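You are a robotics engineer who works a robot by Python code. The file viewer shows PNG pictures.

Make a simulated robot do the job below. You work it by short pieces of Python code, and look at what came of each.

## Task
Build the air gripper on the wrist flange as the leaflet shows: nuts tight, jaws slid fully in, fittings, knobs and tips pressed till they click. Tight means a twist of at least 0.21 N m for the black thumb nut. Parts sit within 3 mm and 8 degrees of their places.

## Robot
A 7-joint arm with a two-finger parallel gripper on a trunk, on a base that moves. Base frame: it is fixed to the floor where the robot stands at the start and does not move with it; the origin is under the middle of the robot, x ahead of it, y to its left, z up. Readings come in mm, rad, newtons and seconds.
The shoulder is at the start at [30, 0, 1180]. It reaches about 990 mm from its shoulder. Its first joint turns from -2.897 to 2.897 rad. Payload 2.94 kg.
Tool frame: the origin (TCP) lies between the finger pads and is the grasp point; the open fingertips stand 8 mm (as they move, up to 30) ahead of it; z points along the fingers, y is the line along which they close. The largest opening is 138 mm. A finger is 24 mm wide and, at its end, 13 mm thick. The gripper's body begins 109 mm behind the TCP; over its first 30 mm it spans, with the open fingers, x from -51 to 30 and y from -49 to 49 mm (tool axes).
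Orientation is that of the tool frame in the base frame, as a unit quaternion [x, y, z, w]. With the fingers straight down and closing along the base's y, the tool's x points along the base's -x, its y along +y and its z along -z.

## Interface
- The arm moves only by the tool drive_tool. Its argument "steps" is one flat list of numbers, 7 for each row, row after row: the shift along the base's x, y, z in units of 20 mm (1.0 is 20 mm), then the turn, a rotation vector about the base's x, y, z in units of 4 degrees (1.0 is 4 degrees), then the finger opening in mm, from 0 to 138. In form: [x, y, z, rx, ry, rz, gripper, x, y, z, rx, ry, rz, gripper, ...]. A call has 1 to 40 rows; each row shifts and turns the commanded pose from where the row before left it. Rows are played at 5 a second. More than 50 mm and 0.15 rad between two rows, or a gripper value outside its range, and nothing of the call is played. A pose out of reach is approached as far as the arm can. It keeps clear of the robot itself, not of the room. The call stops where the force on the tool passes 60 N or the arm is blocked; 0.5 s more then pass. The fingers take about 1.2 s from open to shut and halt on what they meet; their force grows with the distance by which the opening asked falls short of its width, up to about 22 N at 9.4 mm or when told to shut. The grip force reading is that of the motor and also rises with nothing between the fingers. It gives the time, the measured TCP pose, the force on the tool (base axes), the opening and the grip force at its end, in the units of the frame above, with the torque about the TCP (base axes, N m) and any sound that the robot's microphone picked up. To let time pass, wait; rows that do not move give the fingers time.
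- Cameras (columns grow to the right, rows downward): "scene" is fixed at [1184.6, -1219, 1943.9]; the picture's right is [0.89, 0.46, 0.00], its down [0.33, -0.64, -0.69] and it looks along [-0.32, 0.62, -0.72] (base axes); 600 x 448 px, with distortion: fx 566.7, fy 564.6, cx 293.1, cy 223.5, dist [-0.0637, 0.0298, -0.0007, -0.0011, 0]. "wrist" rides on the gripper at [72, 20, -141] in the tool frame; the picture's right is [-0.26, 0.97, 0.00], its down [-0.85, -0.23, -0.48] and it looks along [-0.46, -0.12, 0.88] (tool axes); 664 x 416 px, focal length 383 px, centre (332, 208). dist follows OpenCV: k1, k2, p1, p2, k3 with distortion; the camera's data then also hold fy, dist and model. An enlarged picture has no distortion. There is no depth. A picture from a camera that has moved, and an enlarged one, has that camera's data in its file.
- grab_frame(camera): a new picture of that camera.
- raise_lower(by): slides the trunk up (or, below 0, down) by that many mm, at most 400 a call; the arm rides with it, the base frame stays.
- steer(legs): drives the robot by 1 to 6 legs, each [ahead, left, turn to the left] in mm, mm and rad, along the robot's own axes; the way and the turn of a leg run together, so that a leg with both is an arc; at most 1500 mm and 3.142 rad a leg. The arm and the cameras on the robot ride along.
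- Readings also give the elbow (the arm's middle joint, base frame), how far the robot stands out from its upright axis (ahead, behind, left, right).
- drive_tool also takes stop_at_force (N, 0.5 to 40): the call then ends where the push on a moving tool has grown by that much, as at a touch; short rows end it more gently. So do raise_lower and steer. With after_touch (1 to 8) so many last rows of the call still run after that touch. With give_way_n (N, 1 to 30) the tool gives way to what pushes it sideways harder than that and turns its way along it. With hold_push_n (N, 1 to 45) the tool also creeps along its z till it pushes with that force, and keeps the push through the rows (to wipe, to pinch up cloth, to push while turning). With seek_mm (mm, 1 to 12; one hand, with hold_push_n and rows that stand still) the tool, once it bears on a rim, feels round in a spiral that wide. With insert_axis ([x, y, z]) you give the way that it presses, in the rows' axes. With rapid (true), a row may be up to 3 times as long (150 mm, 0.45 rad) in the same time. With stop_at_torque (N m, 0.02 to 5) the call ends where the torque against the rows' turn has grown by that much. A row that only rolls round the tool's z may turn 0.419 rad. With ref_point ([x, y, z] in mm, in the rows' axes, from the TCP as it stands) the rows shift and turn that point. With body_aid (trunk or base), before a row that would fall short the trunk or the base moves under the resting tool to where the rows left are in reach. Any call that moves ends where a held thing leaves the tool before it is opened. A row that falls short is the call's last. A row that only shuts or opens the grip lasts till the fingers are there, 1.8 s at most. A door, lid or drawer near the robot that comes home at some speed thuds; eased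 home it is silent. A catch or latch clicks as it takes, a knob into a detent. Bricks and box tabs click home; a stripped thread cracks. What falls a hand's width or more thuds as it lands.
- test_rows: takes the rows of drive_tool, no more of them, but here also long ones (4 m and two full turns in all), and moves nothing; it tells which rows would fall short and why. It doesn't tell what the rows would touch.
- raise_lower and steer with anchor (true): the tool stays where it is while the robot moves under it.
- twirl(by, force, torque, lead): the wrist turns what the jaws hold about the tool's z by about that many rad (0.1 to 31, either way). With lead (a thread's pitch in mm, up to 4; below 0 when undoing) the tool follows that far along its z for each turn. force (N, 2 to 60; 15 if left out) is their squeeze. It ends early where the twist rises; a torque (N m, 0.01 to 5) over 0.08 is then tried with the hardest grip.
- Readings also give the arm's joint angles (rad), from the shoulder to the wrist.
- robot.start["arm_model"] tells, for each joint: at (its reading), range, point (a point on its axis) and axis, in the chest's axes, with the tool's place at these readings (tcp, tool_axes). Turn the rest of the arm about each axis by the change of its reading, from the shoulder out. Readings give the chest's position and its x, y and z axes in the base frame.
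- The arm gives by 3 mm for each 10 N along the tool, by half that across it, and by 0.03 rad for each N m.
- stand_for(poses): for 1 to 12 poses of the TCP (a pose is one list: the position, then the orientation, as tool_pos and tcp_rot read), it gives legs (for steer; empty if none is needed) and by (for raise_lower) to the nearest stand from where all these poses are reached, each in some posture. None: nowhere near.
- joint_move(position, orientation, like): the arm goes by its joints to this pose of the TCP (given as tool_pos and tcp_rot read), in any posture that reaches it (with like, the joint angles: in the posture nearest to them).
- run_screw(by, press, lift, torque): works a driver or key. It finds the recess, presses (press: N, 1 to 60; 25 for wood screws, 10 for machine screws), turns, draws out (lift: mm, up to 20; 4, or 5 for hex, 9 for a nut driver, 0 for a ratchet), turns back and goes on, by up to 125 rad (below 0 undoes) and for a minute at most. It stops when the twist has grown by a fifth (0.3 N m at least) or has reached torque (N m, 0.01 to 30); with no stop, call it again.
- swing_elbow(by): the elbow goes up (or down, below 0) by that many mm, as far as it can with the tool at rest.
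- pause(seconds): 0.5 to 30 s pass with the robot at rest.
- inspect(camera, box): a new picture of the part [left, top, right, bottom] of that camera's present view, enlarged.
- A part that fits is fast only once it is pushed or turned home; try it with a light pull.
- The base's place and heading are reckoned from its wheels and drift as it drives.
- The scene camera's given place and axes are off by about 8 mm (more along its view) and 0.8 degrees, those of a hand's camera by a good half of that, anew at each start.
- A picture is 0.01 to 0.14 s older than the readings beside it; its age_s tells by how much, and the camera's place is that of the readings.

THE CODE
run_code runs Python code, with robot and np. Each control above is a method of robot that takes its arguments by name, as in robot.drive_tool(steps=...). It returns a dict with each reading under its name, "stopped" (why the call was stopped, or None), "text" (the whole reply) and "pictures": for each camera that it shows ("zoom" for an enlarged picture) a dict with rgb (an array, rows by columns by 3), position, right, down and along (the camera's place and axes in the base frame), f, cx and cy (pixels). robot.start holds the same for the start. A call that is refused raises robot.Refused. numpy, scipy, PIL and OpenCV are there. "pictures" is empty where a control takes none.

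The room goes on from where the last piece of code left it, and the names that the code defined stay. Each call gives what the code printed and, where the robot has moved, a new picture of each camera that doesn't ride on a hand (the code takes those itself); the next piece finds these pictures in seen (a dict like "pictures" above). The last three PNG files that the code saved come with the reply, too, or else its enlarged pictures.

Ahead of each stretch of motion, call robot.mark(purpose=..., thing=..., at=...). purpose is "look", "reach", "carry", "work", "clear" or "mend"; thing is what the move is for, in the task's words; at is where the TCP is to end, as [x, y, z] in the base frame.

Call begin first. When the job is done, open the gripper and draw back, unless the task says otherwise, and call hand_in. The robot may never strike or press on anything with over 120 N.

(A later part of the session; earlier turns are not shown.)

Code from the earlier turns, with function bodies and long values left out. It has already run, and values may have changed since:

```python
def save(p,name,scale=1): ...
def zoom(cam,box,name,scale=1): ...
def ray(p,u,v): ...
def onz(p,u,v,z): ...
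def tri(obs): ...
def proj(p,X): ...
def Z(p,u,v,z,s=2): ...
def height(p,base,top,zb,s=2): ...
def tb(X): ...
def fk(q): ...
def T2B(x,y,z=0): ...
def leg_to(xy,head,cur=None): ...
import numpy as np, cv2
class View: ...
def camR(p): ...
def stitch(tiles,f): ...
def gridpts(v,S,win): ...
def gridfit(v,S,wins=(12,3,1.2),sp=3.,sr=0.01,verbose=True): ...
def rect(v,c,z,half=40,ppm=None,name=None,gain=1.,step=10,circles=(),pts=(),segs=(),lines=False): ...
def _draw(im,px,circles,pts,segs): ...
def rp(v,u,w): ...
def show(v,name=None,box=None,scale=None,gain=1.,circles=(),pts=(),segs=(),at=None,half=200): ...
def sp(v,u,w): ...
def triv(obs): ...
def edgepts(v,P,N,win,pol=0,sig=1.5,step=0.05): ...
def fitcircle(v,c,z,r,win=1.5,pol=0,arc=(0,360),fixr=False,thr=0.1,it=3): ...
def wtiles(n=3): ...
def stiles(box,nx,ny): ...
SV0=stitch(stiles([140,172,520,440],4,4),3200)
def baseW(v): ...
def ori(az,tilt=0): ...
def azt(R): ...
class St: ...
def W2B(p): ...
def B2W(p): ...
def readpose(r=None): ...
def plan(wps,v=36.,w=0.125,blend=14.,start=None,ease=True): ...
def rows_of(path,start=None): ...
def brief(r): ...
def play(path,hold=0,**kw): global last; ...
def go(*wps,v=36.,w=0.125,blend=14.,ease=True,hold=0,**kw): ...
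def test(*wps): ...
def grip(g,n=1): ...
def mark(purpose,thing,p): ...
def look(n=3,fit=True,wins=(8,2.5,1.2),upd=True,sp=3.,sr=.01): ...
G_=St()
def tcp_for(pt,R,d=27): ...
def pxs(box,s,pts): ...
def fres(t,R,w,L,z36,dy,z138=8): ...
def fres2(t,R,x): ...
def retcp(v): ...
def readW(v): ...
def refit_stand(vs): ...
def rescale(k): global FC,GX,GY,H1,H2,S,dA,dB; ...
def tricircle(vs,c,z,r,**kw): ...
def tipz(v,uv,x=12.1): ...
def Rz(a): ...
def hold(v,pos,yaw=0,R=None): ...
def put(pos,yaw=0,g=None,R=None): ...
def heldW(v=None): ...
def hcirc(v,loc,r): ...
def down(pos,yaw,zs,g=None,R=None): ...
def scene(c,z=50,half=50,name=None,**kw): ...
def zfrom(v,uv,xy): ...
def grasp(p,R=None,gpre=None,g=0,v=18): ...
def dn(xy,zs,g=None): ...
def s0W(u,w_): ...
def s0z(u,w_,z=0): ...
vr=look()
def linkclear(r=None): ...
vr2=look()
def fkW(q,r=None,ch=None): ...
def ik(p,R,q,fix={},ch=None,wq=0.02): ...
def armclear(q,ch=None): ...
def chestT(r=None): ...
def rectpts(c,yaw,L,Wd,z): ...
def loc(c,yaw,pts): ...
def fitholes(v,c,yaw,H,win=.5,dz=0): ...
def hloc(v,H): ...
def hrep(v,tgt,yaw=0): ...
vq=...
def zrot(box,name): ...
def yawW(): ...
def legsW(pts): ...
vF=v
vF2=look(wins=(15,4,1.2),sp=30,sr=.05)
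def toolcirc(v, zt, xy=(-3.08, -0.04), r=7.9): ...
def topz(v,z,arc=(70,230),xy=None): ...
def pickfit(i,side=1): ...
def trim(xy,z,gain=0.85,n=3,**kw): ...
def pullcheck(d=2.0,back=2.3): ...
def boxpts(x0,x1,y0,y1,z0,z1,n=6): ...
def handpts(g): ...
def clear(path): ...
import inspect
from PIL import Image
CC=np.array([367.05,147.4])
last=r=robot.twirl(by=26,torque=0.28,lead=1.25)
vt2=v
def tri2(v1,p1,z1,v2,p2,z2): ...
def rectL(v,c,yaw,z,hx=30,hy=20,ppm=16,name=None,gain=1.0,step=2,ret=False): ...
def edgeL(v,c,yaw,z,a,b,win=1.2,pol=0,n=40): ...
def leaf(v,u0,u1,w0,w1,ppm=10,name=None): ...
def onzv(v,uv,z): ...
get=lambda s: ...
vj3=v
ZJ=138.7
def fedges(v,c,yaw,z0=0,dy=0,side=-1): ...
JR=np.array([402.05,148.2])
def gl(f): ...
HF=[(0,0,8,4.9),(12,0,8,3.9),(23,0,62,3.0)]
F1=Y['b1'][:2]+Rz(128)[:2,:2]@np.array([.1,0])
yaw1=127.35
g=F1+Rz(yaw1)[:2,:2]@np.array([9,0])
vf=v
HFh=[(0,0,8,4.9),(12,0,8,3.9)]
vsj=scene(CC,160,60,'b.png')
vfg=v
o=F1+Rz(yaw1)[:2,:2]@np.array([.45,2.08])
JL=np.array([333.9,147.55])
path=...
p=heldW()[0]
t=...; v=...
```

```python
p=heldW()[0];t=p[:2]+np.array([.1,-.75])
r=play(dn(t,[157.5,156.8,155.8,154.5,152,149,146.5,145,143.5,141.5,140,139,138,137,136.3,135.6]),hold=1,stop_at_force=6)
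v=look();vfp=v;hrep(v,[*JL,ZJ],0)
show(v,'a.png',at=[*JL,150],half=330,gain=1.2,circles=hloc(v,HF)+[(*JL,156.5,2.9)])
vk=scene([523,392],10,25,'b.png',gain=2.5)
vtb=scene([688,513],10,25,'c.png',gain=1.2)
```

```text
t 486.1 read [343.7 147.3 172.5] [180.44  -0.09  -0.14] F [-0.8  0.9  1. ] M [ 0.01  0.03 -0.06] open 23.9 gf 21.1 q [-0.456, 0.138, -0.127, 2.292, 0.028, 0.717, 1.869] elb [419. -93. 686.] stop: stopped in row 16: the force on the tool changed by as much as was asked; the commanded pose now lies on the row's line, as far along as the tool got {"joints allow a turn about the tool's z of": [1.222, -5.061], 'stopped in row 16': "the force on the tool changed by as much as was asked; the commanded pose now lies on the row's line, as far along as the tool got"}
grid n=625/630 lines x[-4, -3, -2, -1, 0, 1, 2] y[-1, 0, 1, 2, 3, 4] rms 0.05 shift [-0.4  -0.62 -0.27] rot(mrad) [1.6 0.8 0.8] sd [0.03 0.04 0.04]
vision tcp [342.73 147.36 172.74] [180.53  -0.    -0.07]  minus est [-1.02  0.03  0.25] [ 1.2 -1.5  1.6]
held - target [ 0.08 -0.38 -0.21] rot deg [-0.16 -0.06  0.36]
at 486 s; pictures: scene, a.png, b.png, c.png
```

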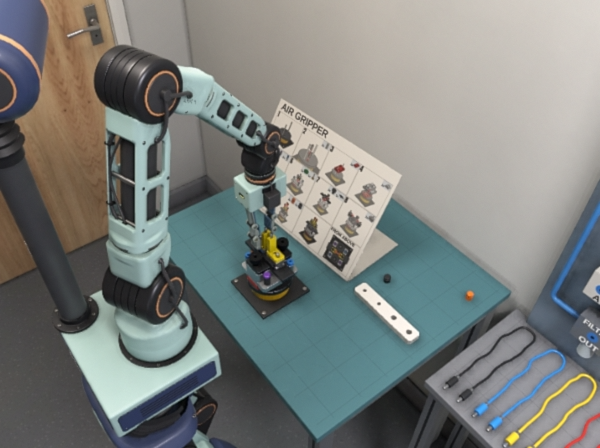

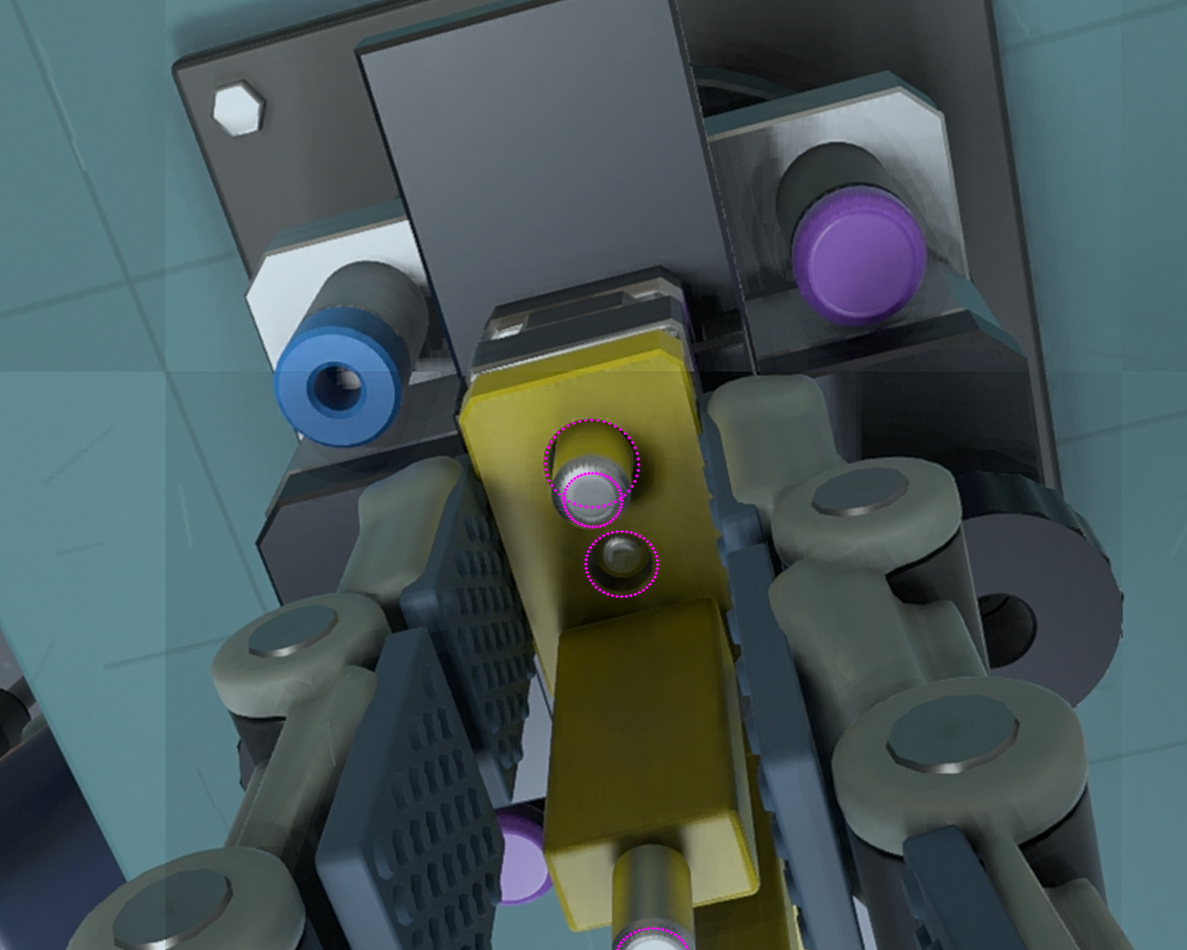

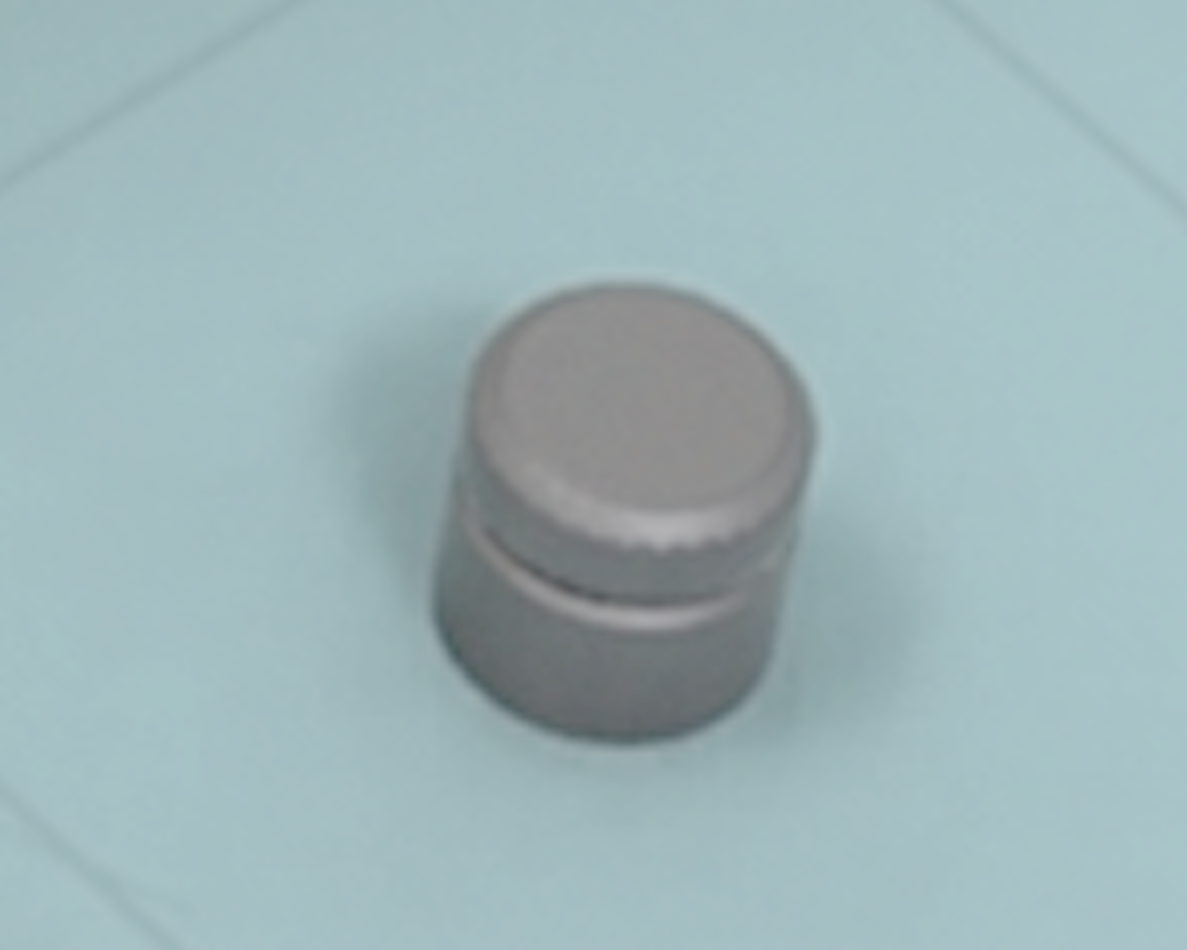

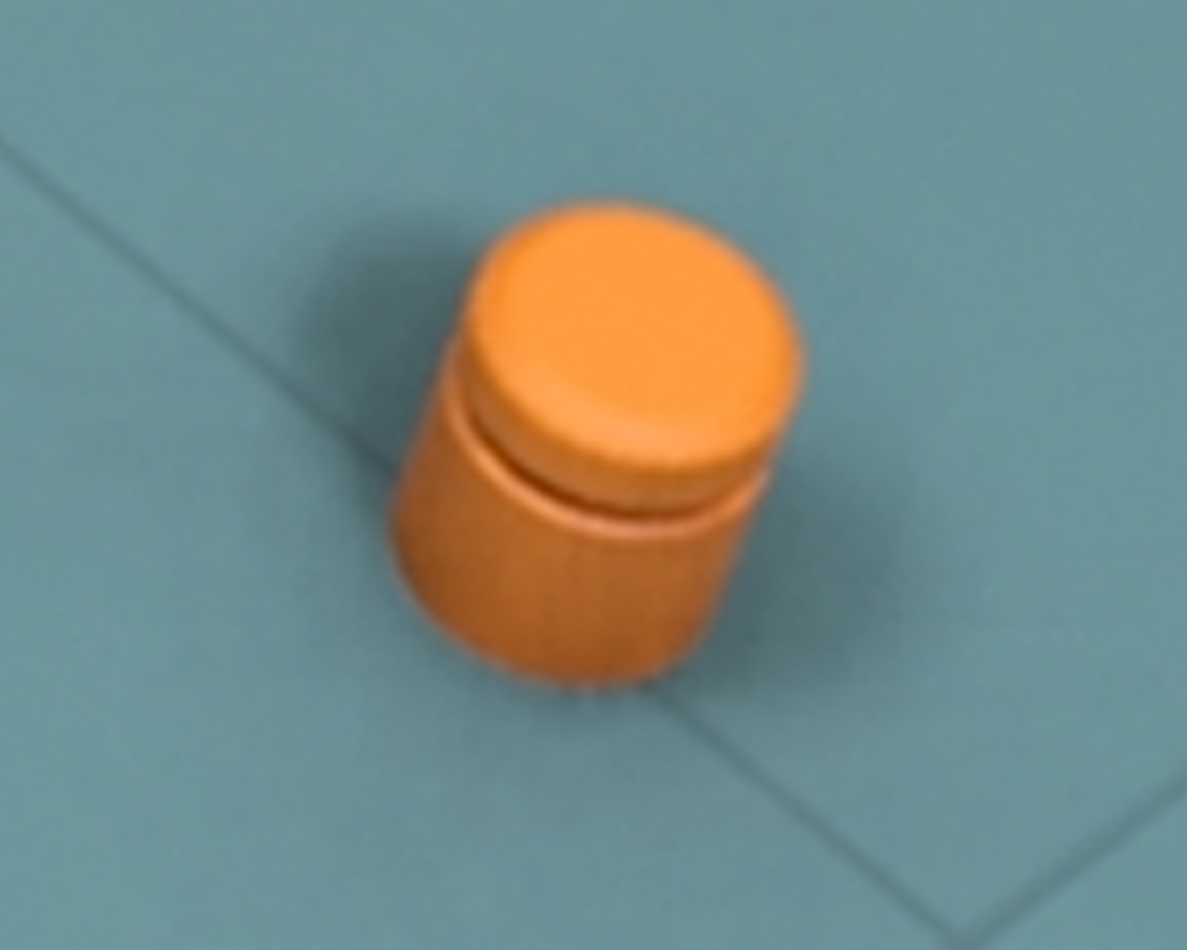

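```python
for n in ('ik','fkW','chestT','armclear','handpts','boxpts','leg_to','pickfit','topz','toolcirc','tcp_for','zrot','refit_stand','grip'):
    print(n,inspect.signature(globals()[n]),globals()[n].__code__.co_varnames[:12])
print(chestT())
print(fitcircle(vtb,[688,513],17.7,8.1,win=1.5),fitcircle(vk,[523,392],15,8.1,win=1.5))
for n in ['vF','vF2','vq','vr','vr2','vc','vcg','vt2']:
    vv=globals()[n];print(n,vv.t.round(),vv.proj(np.array([[523,392,15.],[688,513,18.],[264.2,541.7,18]])).round().tolist())
print(last['text'])
P=handpts(20);print(P.min(0),P.max(0))
```

```text
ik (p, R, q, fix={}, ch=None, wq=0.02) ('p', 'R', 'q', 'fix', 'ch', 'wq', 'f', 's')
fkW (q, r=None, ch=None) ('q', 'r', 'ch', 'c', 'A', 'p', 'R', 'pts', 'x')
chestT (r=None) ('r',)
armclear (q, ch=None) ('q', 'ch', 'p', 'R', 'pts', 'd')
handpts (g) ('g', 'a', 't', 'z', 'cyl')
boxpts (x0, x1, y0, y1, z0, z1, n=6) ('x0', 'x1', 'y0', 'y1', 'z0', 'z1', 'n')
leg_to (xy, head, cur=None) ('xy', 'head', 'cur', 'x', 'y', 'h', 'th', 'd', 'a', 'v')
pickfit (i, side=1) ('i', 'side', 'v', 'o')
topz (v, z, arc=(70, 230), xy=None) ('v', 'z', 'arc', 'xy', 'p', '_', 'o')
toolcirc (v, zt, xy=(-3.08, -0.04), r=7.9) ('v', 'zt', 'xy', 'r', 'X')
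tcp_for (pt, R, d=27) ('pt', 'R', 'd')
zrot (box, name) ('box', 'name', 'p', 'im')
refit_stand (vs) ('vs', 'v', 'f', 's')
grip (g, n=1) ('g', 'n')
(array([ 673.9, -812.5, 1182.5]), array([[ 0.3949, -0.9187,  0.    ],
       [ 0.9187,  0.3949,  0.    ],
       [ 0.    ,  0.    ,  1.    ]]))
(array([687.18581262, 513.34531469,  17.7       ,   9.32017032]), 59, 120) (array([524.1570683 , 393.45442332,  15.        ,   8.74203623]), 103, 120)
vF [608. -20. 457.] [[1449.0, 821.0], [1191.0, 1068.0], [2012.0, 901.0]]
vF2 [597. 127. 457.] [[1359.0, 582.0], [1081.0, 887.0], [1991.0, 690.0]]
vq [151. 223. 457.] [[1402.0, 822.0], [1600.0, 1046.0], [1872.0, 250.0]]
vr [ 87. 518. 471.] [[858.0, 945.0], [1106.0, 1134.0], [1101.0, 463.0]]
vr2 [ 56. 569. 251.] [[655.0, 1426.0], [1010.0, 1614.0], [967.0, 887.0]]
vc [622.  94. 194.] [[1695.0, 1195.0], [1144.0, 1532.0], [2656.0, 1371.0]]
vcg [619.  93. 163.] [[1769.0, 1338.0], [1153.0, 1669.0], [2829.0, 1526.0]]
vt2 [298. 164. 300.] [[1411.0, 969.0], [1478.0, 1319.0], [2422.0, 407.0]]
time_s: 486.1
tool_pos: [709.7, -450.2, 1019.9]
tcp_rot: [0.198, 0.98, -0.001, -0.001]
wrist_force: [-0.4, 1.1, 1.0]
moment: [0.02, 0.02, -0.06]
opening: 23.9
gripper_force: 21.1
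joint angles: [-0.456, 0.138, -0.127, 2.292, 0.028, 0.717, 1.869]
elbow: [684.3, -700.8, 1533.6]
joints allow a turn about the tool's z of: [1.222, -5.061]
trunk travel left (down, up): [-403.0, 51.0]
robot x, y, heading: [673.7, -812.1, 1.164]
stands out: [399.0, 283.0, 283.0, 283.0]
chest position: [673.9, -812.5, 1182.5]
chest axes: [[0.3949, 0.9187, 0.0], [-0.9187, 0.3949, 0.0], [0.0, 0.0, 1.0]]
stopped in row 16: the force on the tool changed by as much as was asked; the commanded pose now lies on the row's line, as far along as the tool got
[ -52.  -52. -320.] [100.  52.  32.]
at 486 s; pictures: none, as the robot has not moved
```

```python
KA=tricircle([vk,vF2,vq,vt2],[524,393.4],16,7.0,win=.7)
TB=tricircle([vtb,vF2,vq,vF],[687.5,513.3],18.7,7.0,win=.7)
def ring3(c,h,r): return [(*c[:2],0,r),(*c[:2],h-1.5,r),(*c[:2],h,r-1.5)]
ims=[]
for vv,c,h,r_ in ((vk,KA,KA[2],8.5),(vF2,KA,KA[2],8.5),(vtb,TB,TB[2],8.1),(vF2,TB,TB[2],8.1),(vr2,[264.2,541.7],KA[2],8.5),(vr,[264.2,541.7],KA[2],8.5)):
    X=np.array([*c[:2],8.]);show(vv,'t.png',at=X,half=17*vv.f/np.linalg.norm(X-vv.t),circles=ring3(c,h,r_),gain=1.8);ims.append(np.array(Image.open('t.png').convert('RGB').resize((500,400))))
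Image.fromarray(np.vstack([np.hstack(ims[:3]),np.hstack(ims[3:])])).save('a.png')
import os;os.remove('t.png')
```

```text
[523.88 392.97  16.25] [0.48, 0.65, 0.43, 0.4] [(np.float64(7.38), 69), (np.float64(7.77), 28), (np.float64(6.87), 46), (np.float64(7.0), 36)]
[686.82 514.23  18.72] [0.13, 0.01, 0.1, 0.04] [(np.float64(7.88), 114), (np.float64(7.91), 101), (np.float64(6.76), 11), (np.float64(7.87), 101)]
at 486 s; pictures: a.png
```

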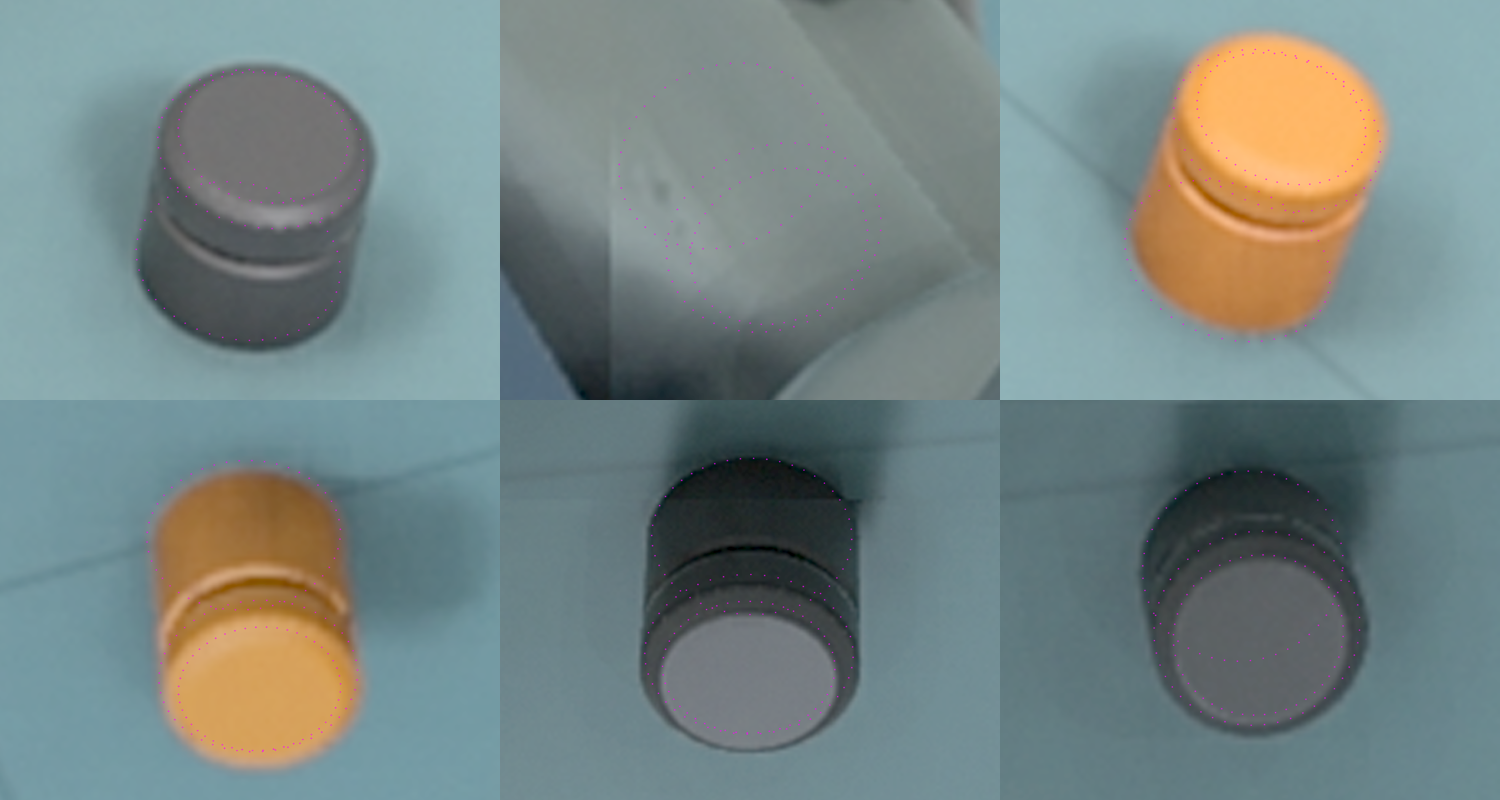

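```python
KB=np.array([264.2,541.7])
c0,A0=chestT()
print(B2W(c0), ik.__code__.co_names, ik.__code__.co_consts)
def chW(x,y,dz=0,h=90):
    c=W2B([x,y,B2W(c0)[2]+dz]);return (c,Rz(h-90)@A0)
q00=np.array([0,.9,0,1.2,0,1.0,0.])
for x,y,dz in [(454,-200,50),(454,-150,50),(400,-160,50),(340,-170,50),(300,-170,50),(264,-170,50),(264,-150,50),(264,-200,50)]:
    ch=chW(x,y,dz)
    for az,tl in ((360,0),(180,0),(270,0)):
        q=q00.copy();q[6]={360:-1.4,180:1.7,270:.2}[az]
        o=ik(np.array([*KB,34.]),ori(az,tl),q,ch=ch)
        qq=o[0] if isinstance(o,tuple) else o
        print((x,y,dz),az,np.round(qq,2),np.round(o[1],2) if isinstance(o,tuple) else '',armclear(qq,ch=ch))
```

```text
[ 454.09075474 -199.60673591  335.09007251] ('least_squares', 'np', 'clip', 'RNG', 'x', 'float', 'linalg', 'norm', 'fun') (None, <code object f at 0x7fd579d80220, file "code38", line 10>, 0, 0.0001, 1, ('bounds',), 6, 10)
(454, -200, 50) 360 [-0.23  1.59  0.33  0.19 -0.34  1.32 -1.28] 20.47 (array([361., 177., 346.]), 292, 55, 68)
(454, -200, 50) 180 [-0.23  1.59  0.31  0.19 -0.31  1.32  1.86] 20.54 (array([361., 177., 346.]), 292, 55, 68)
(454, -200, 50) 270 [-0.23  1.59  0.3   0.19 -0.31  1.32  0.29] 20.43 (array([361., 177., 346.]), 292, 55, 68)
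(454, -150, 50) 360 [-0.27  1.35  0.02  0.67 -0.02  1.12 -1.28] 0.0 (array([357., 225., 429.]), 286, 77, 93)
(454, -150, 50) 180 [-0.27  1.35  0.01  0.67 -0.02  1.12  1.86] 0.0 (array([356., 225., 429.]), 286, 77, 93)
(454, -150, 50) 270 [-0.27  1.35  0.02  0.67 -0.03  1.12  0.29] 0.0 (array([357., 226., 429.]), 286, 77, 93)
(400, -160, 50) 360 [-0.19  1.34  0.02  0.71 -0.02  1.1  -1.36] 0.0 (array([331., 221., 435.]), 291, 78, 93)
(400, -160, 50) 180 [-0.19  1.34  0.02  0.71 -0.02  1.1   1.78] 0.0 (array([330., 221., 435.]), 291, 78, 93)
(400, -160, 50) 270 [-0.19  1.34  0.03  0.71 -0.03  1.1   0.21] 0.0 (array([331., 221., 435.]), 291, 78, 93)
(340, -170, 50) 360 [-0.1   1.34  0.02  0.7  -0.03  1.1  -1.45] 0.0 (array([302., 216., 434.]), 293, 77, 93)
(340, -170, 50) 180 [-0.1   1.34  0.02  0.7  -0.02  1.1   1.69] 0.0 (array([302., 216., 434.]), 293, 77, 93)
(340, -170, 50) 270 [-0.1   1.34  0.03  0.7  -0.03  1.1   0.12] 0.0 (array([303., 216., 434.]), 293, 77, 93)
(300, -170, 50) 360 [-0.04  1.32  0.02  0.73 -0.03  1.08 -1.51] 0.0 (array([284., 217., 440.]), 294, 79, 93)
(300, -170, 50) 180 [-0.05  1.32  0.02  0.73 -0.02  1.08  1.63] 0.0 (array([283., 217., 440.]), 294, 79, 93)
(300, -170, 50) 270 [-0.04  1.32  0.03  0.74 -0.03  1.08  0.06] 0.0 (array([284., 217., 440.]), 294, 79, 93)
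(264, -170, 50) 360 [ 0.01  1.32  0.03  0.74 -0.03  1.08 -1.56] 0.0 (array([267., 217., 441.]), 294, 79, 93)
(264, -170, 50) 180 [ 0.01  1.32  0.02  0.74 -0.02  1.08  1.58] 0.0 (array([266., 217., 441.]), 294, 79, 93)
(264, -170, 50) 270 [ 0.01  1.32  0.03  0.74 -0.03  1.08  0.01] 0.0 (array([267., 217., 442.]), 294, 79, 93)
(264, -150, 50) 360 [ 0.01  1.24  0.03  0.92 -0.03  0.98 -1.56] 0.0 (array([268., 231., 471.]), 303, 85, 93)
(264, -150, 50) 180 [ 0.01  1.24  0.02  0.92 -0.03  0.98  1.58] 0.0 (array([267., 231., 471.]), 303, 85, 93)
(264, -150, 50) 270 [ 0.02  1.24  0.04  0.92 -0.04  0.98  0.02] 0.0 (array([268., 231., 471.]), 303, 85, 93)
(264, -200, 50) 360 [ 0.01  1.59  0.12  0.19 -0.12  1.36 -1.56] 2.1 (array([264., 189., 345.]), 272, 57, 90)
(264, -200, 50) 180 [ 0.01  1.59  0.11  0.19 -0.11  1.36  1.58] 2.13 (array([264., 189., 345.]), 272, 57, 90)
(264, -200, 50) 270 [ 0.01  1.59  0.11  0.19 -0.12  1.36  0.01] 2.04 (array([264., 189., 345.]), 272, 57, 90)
at 486 s; pictures: none, as the robot has not moved
```

```python
p=robot.inspect(camera='scene',box=[40,250,340,448])['pictures']['zoom'];Image.fromarray(p['rgb']).resize((1200,int(1200*p['rgb'].shape[0]/p['rgb'].shape[1]))).save('a.png')
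show(vt2,'b.png',gain=2.0)
show(vF,'c.png',gain=2.0)
```

```text
at 486 s; pictures: a.png, b.png, c.png
```

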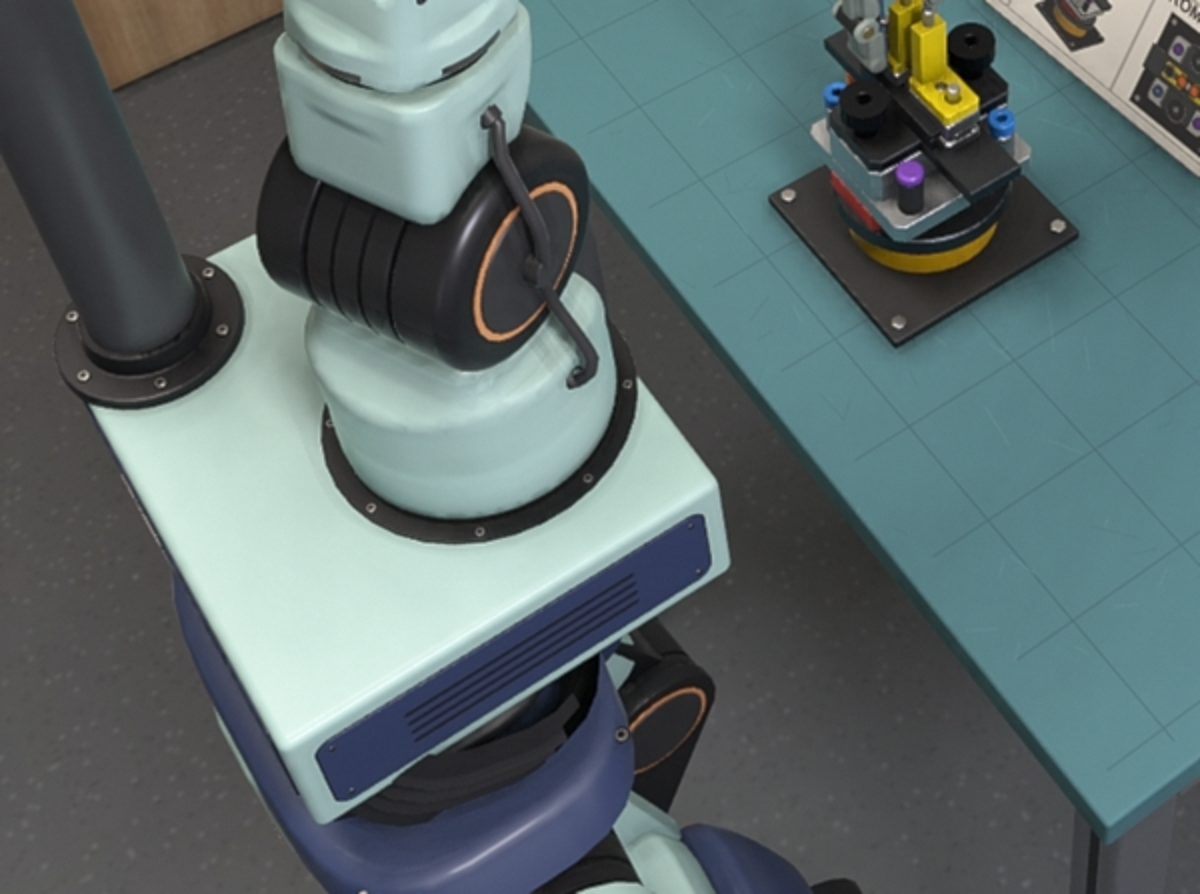

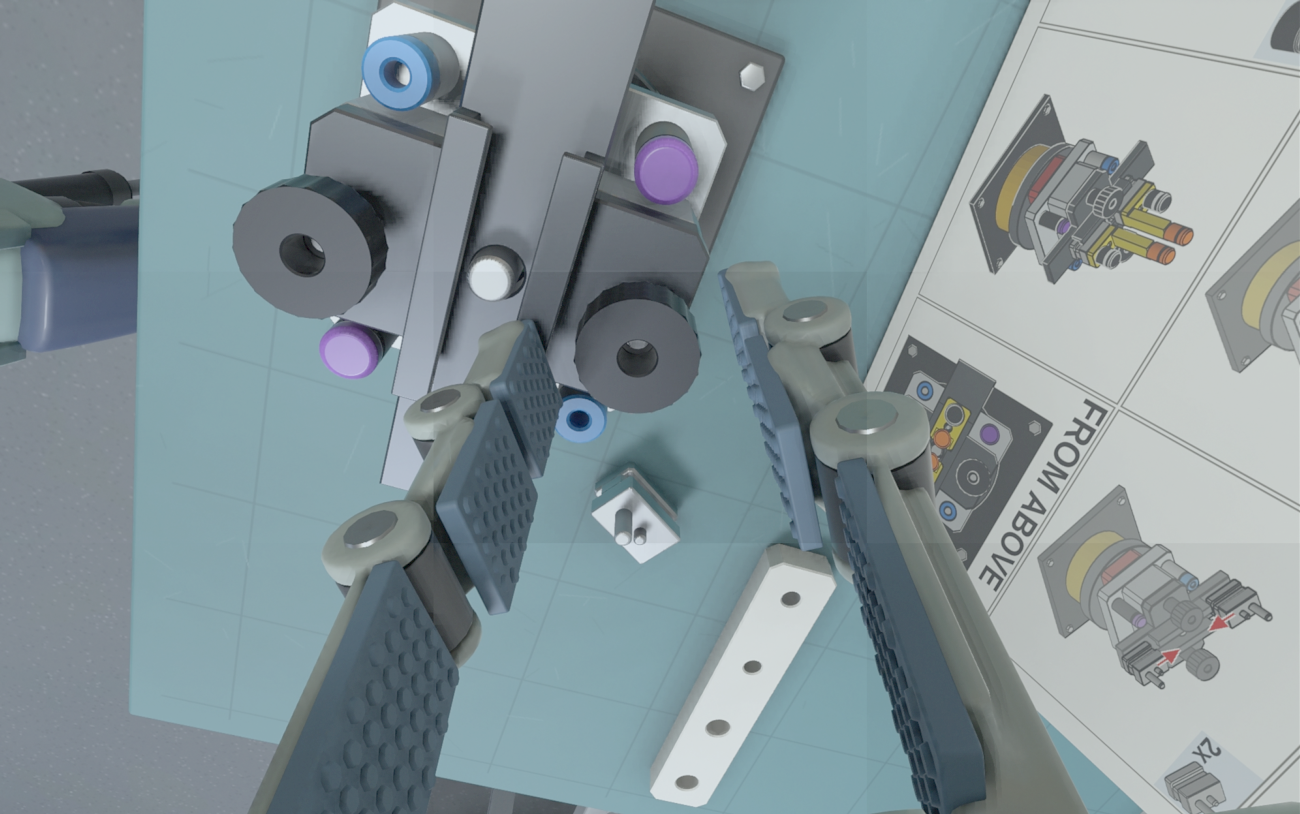

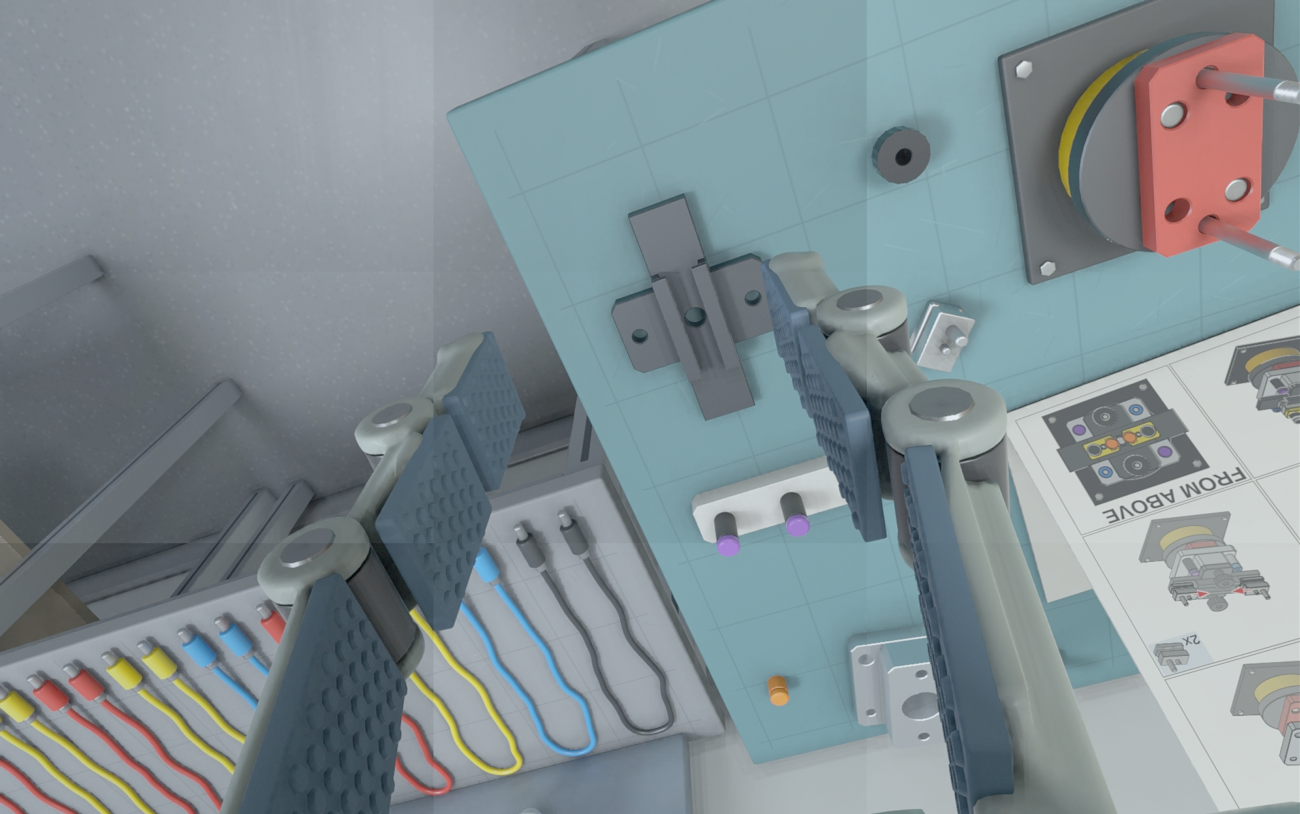

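```python
Image.fromarray(robot.start['pictures']['scene']['rgb']).resize((1200,896),Image.LANCZOS).save('a.png')
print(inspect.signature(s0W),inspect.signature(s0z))
print(s0z(219.5,370.5,195) if s0z.__code__.co_argcount==3 else '')
p=robot.inspect(camera='scene',box=[90,358,240,448])['pictures']['zoom'];Image.fromarray((255*(p['rgb']/255.)**.6).astype(np.uint8)).resize((1200,int(1200*p['rgb'].shape[0]/p['rgb'].shape[1]))).save('b.png')
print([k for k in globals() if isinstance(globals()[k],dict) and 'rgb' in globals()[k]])
```

```text
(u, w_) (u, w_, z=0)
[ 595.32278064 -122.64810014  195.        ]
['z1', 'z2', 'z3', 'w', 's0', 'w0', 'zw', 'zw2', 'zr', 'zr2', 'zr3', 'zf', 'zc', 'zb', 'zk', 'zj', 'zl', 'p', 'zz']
at 486 s; pictures: a.png, b.png
```

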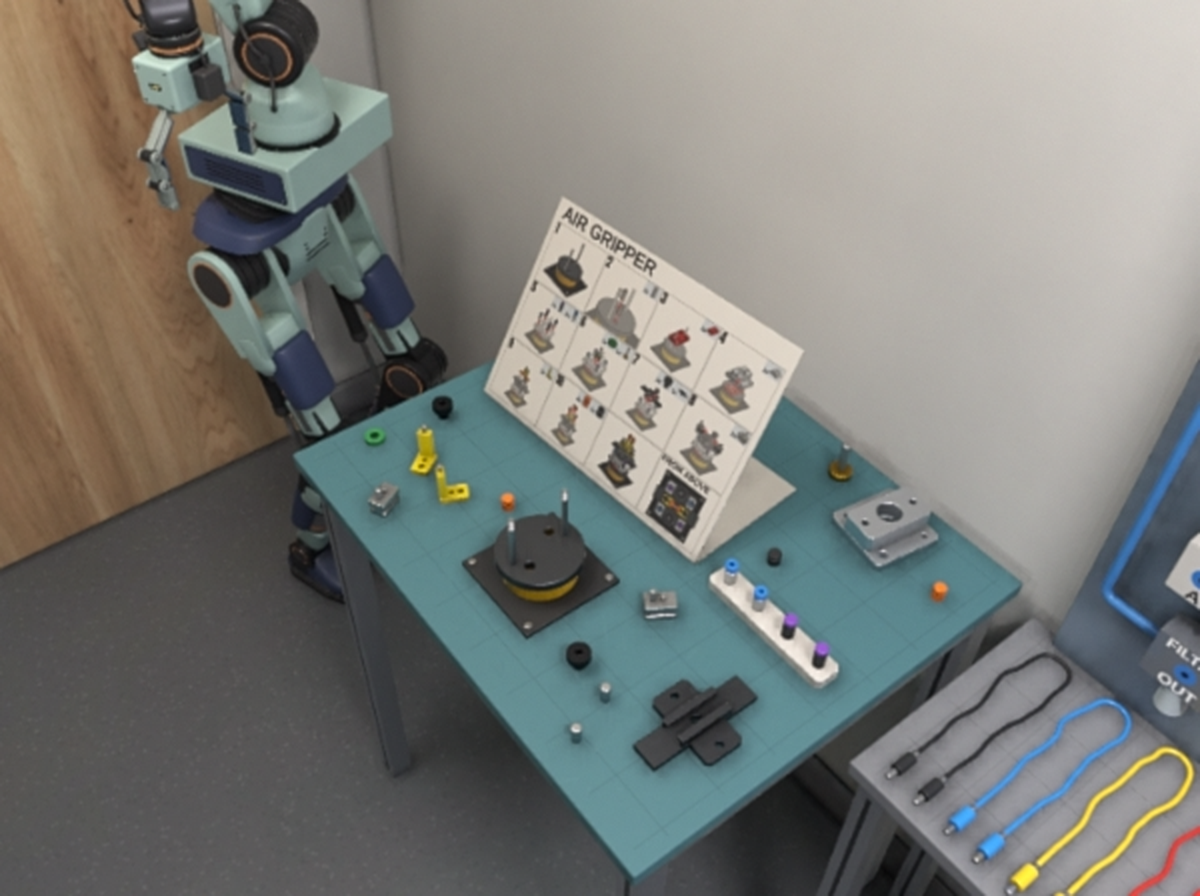

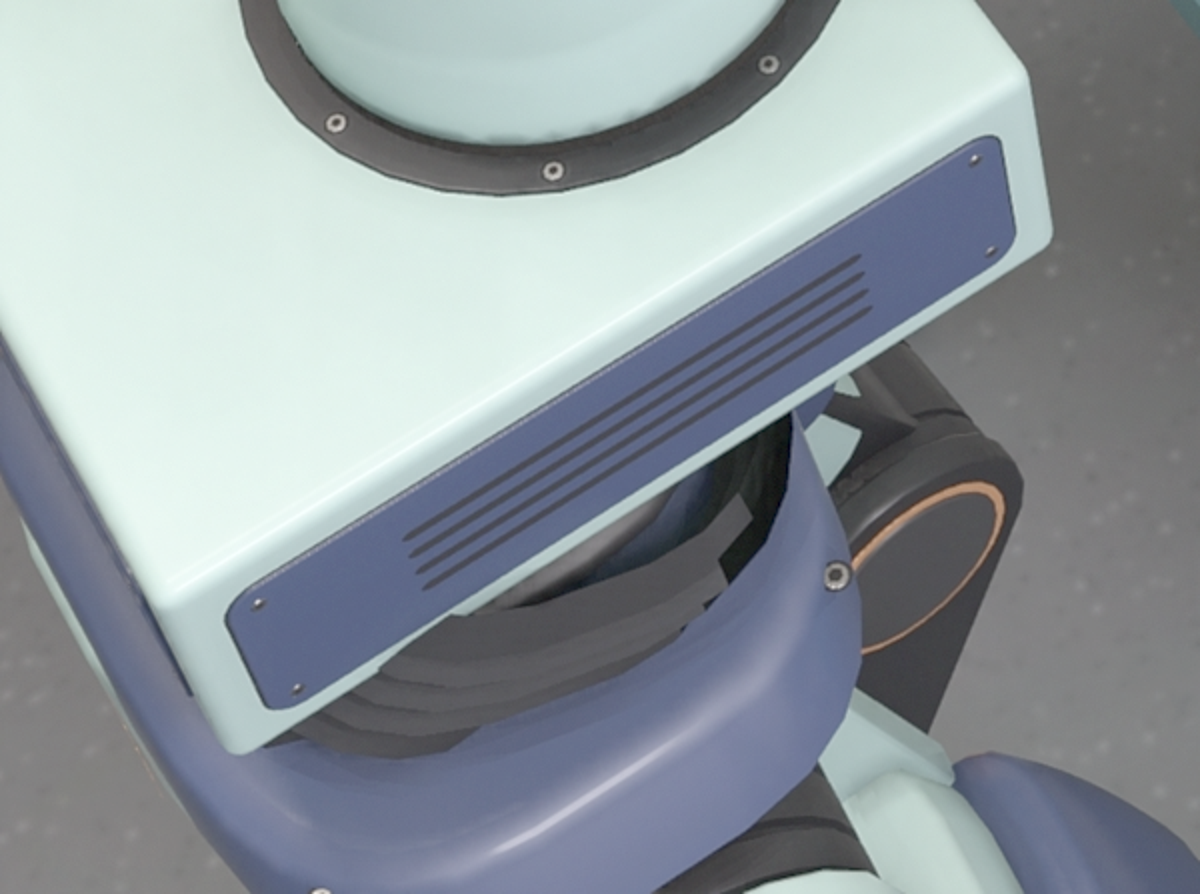

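```python
TA=np.array([252.3,178.1])
p0=G_.p.copy();R=G_.Rt.copy()
mark('clear','yellow finger',p0+[-50,0,12])
r=play([(p0,R,32)])
v=look();vpin=v
vsj=scene(CC,180,45)
PL=tricircle([vpin,vsj],[356.9,147.3],200.7,2.6,win=.5)
PR=tricircle([vpin,vsj],[378.3,148.2],200.7,2.6,win=.5)
JLn=tricircle([vpin,vsj],[333.6,147.5],156.5,2.9,win=.5)
show(vsj,'b.png',at=[*CC,180],half=45*vsj.f/np.linalg.norm(np.array([*CC,180])-SV0.t),circles=[(*PL,2.6),(*PR,2.6),(*JLn,2.9)])
p0=G_.p.copy();R=G_.Rt.copy()
path=plan([(p0+[-14,0,12],R,32),(p0+[-62,0,14],R,30),(np.array([*TA,150]),ori(180),28),(np.array([*TA,57]),ori(180),28)],blend=18)
mark('reach','orange tip',path[-1][0])
r=play(path,hold=1)
v=look();vta=v
o=fitcircle(v,TA,17.5,8.0,win=1.0,arc=(-70,70));print(o)
show(v,'a.png',at=[*TA,10],half=200,gain=1.2,circles=ring3(TA,18.9,8.0))
```

```text
t 486.7 read [344.  147.7 172.5] [180.44  -0.09  -0.14] F [-0.5 -1.1 -0.8] M [0.01 0.03 0.  ] open 32.1 gf 0.0 q [-0.454, 0.14, -0.129, 2.292, 0.028, 0.717, 1.868] elb [422. -93. 687.] stop: None {'mean force': [0.0, 0.0, 0.03], "joints allow a turn about the tool's z of": [1.222, -5.061]}
grid n=620/627 lines x[-4, -3, -2, -1, 0, 1, 2] y[-1, 0, 1, 2, 3, 4] rms 0.05 shift [-0.36 -0.5  -0.21] rot(mrad) [1.5 0.9 0.6] sd [0.03 0.04 0.04]
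vision tcp [343.03 147.76 172.7 ] [180.51  -0.01  -0.09]  minus est [ 0.31  0.39 -0.04] [-0.3  0.1 -0.4]
[356.97 147.65 201.01] [0.03, 0.03] [(np.float64(2.62), 95), (np.float64(2.48), 80)]
[377.88 148.03 200.85] [0.16, 0.16] [(np.float64(2.52), 111), (np.float64(2.62), 70)]
[333.28 147.36 156.29] [0.11, 0.11] [(np.float64(2.94), 91), (np.float64(3.3), 88)]
t 488.8 read [251.9 178.3  55.2] [179.86   0.16  -0.2 ] F [-0.4  0.2  0.2] M [-0.    0.01 -0.01] open 27.6 gf 0.0 q [-0.569, 0.546, -0.049, 2.129, 0.052, 0.473, 2.054] elb [340.  11. 624.] stop: None {"joints allow a turn about the tool's z of": [1.92, -6.109]}
grid n=307/313 lines x[-5, -4, -3, -2, -1] y[-1, 0, 1, 2] rms 0.05 shift [-0.81  0.03  0.12] rot(mrad) [2.7 0.3 1.7] sd [0.04 0.07 0.04]
vision tcp [250.67 177.67  55.58] [179.9    0.2   -0.06]  minus est [-1.63 -0.43 -1.42] [-1.1 -3.5 -1.7]
(array([252.76576576, 177.98373331,  17.5       ,   8.13792667]), 47, 47)
at 489 s; pictures: scene, b.png, a.png
```

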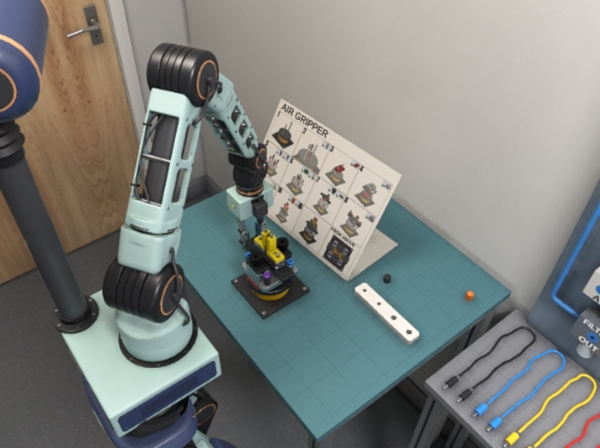

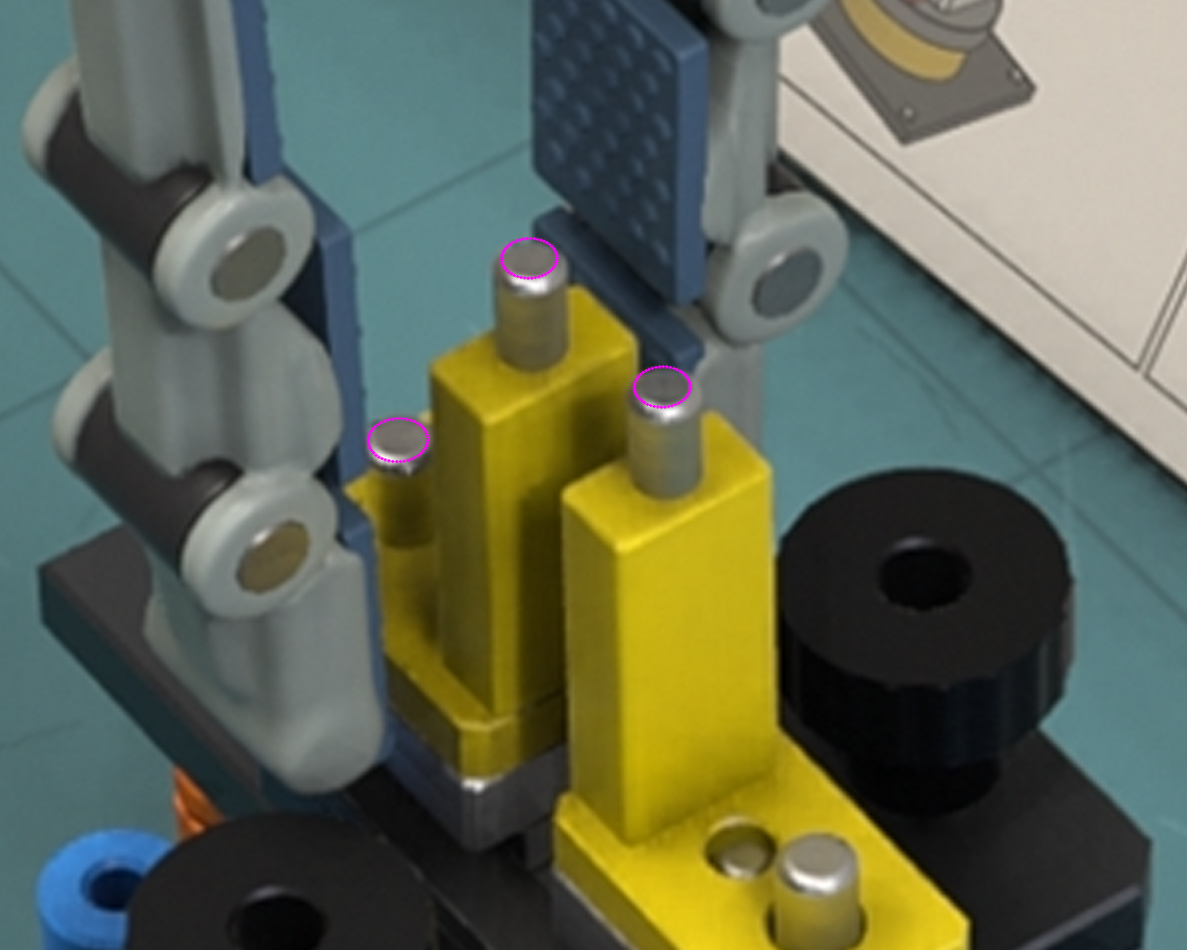

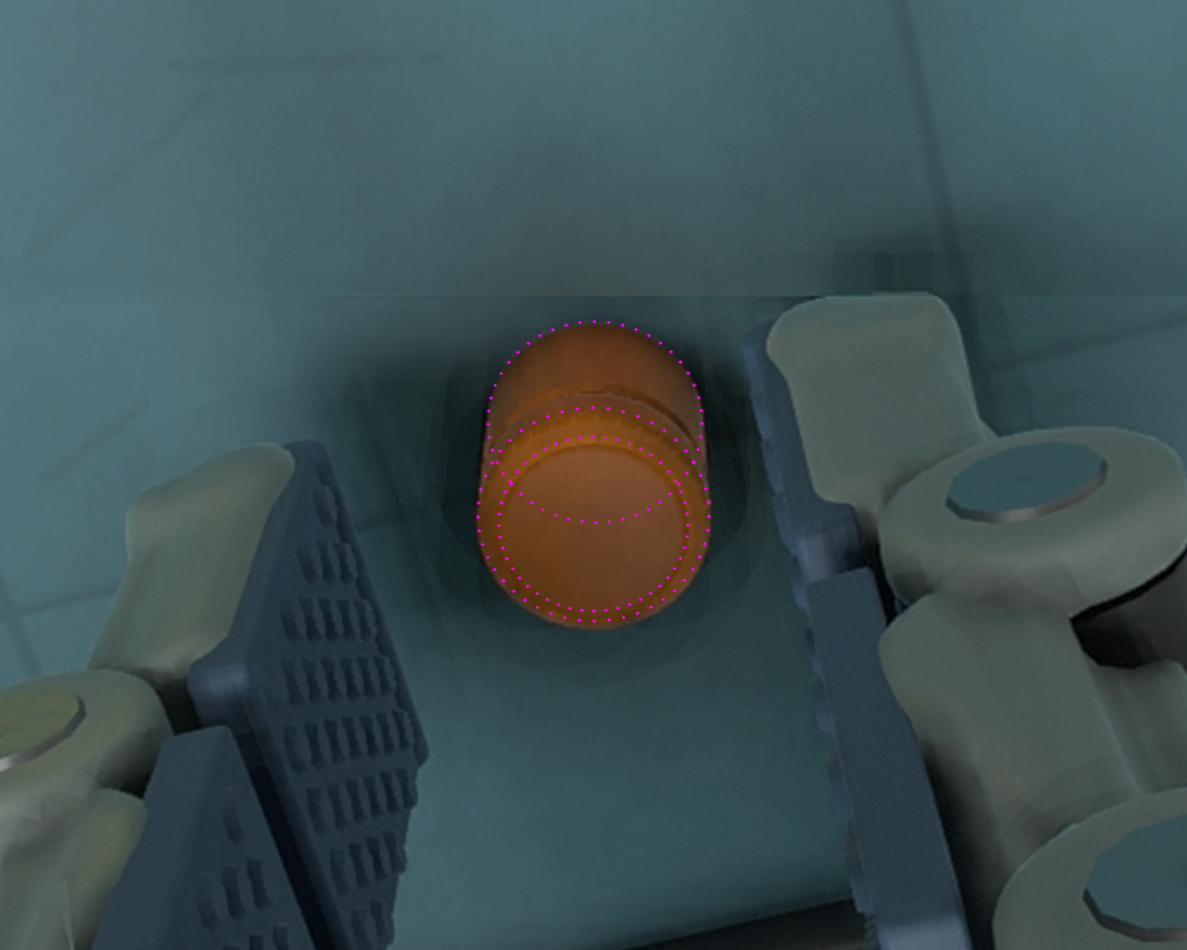

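```python
def cyl(v,c,z0,r,zt,win=1.0):
    a=np.degrees(np.arctan2(v.t[1]-c[1],v.t[0]-c[0]))
    b=fitcircle(v,c,z0+.3,r,win=win,arc=(a-55,a+55),fixr=True);t=fitcircle(v,c,z0+zt,r,win=win,arc=(a+125,a+235),fixr=True)
    print('bottom',b and (b[0].round(2),b[1:]),'top',t and (t[0].round(2),t[1:]));return b,t
b,t_=cyl(vta,TA,0,8.0,18.7)
c=(b[0][:2]+t_[0][:2])/2
t=c+(G_.p[:2]-c)*.2
mark('reach','orange tip',[*c,35])
r=grasp(np.array([*t,35.2]),gpre=26)
v=look();vtg=v
c2=np.array([c[0],v.p[1]])
b,t_=cyl(v,c2,0,8.0,18.7)
show(v,'a.png',at=[*TA,10],half=200,gain=1.2,circles=[b[0],t_[0]])
```

```text
bottom (array([252.43, 178.15,   0.3 ,   8.  ]), (37, 37)) top (array([252.35, 178.11,  18.7 ,   8.  ]), (37, 37))
t 490.3 read [253.9 178.1  35.9] [179.86  -0.22  -0.05] F [-0.4  0.8  0.3] M [-0.02 -0.02  0.01] open 15.7 gf 21.8 q [-0.555, 0.595, -0.04, 2.135, 0.063, 0.414, 2.037] elb [334.  28. 612.] stop: None {'mean force': [-0.35, -0.35, 0.18], "joints allow a turn about the tool's z of": [1.92, -6.109]}
grid n=275/284 lines x[-5, -4, -3, -2, -1] y[-1, 0, 1, 2] rms 0.06 shift [-0.04  0.18 -1.68] rot(mrad) [0.7 1.8 0.1] sd [0.05 0.06 0.04]
vision tcp [252.32 178.06  35.16] [179.96  -0.15   0.19]  minus est [ 0.27  0.02 -0.04] [4.3 6.2 1. ]
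bottom (array([252.38, 177.87,   0.3 ,   8.  ]), (31, 37)) top (array([252.35, 177.94,  18.7 ,   8.  ]), (27, 37))
at 490 s; pictures: scene, a.png
```

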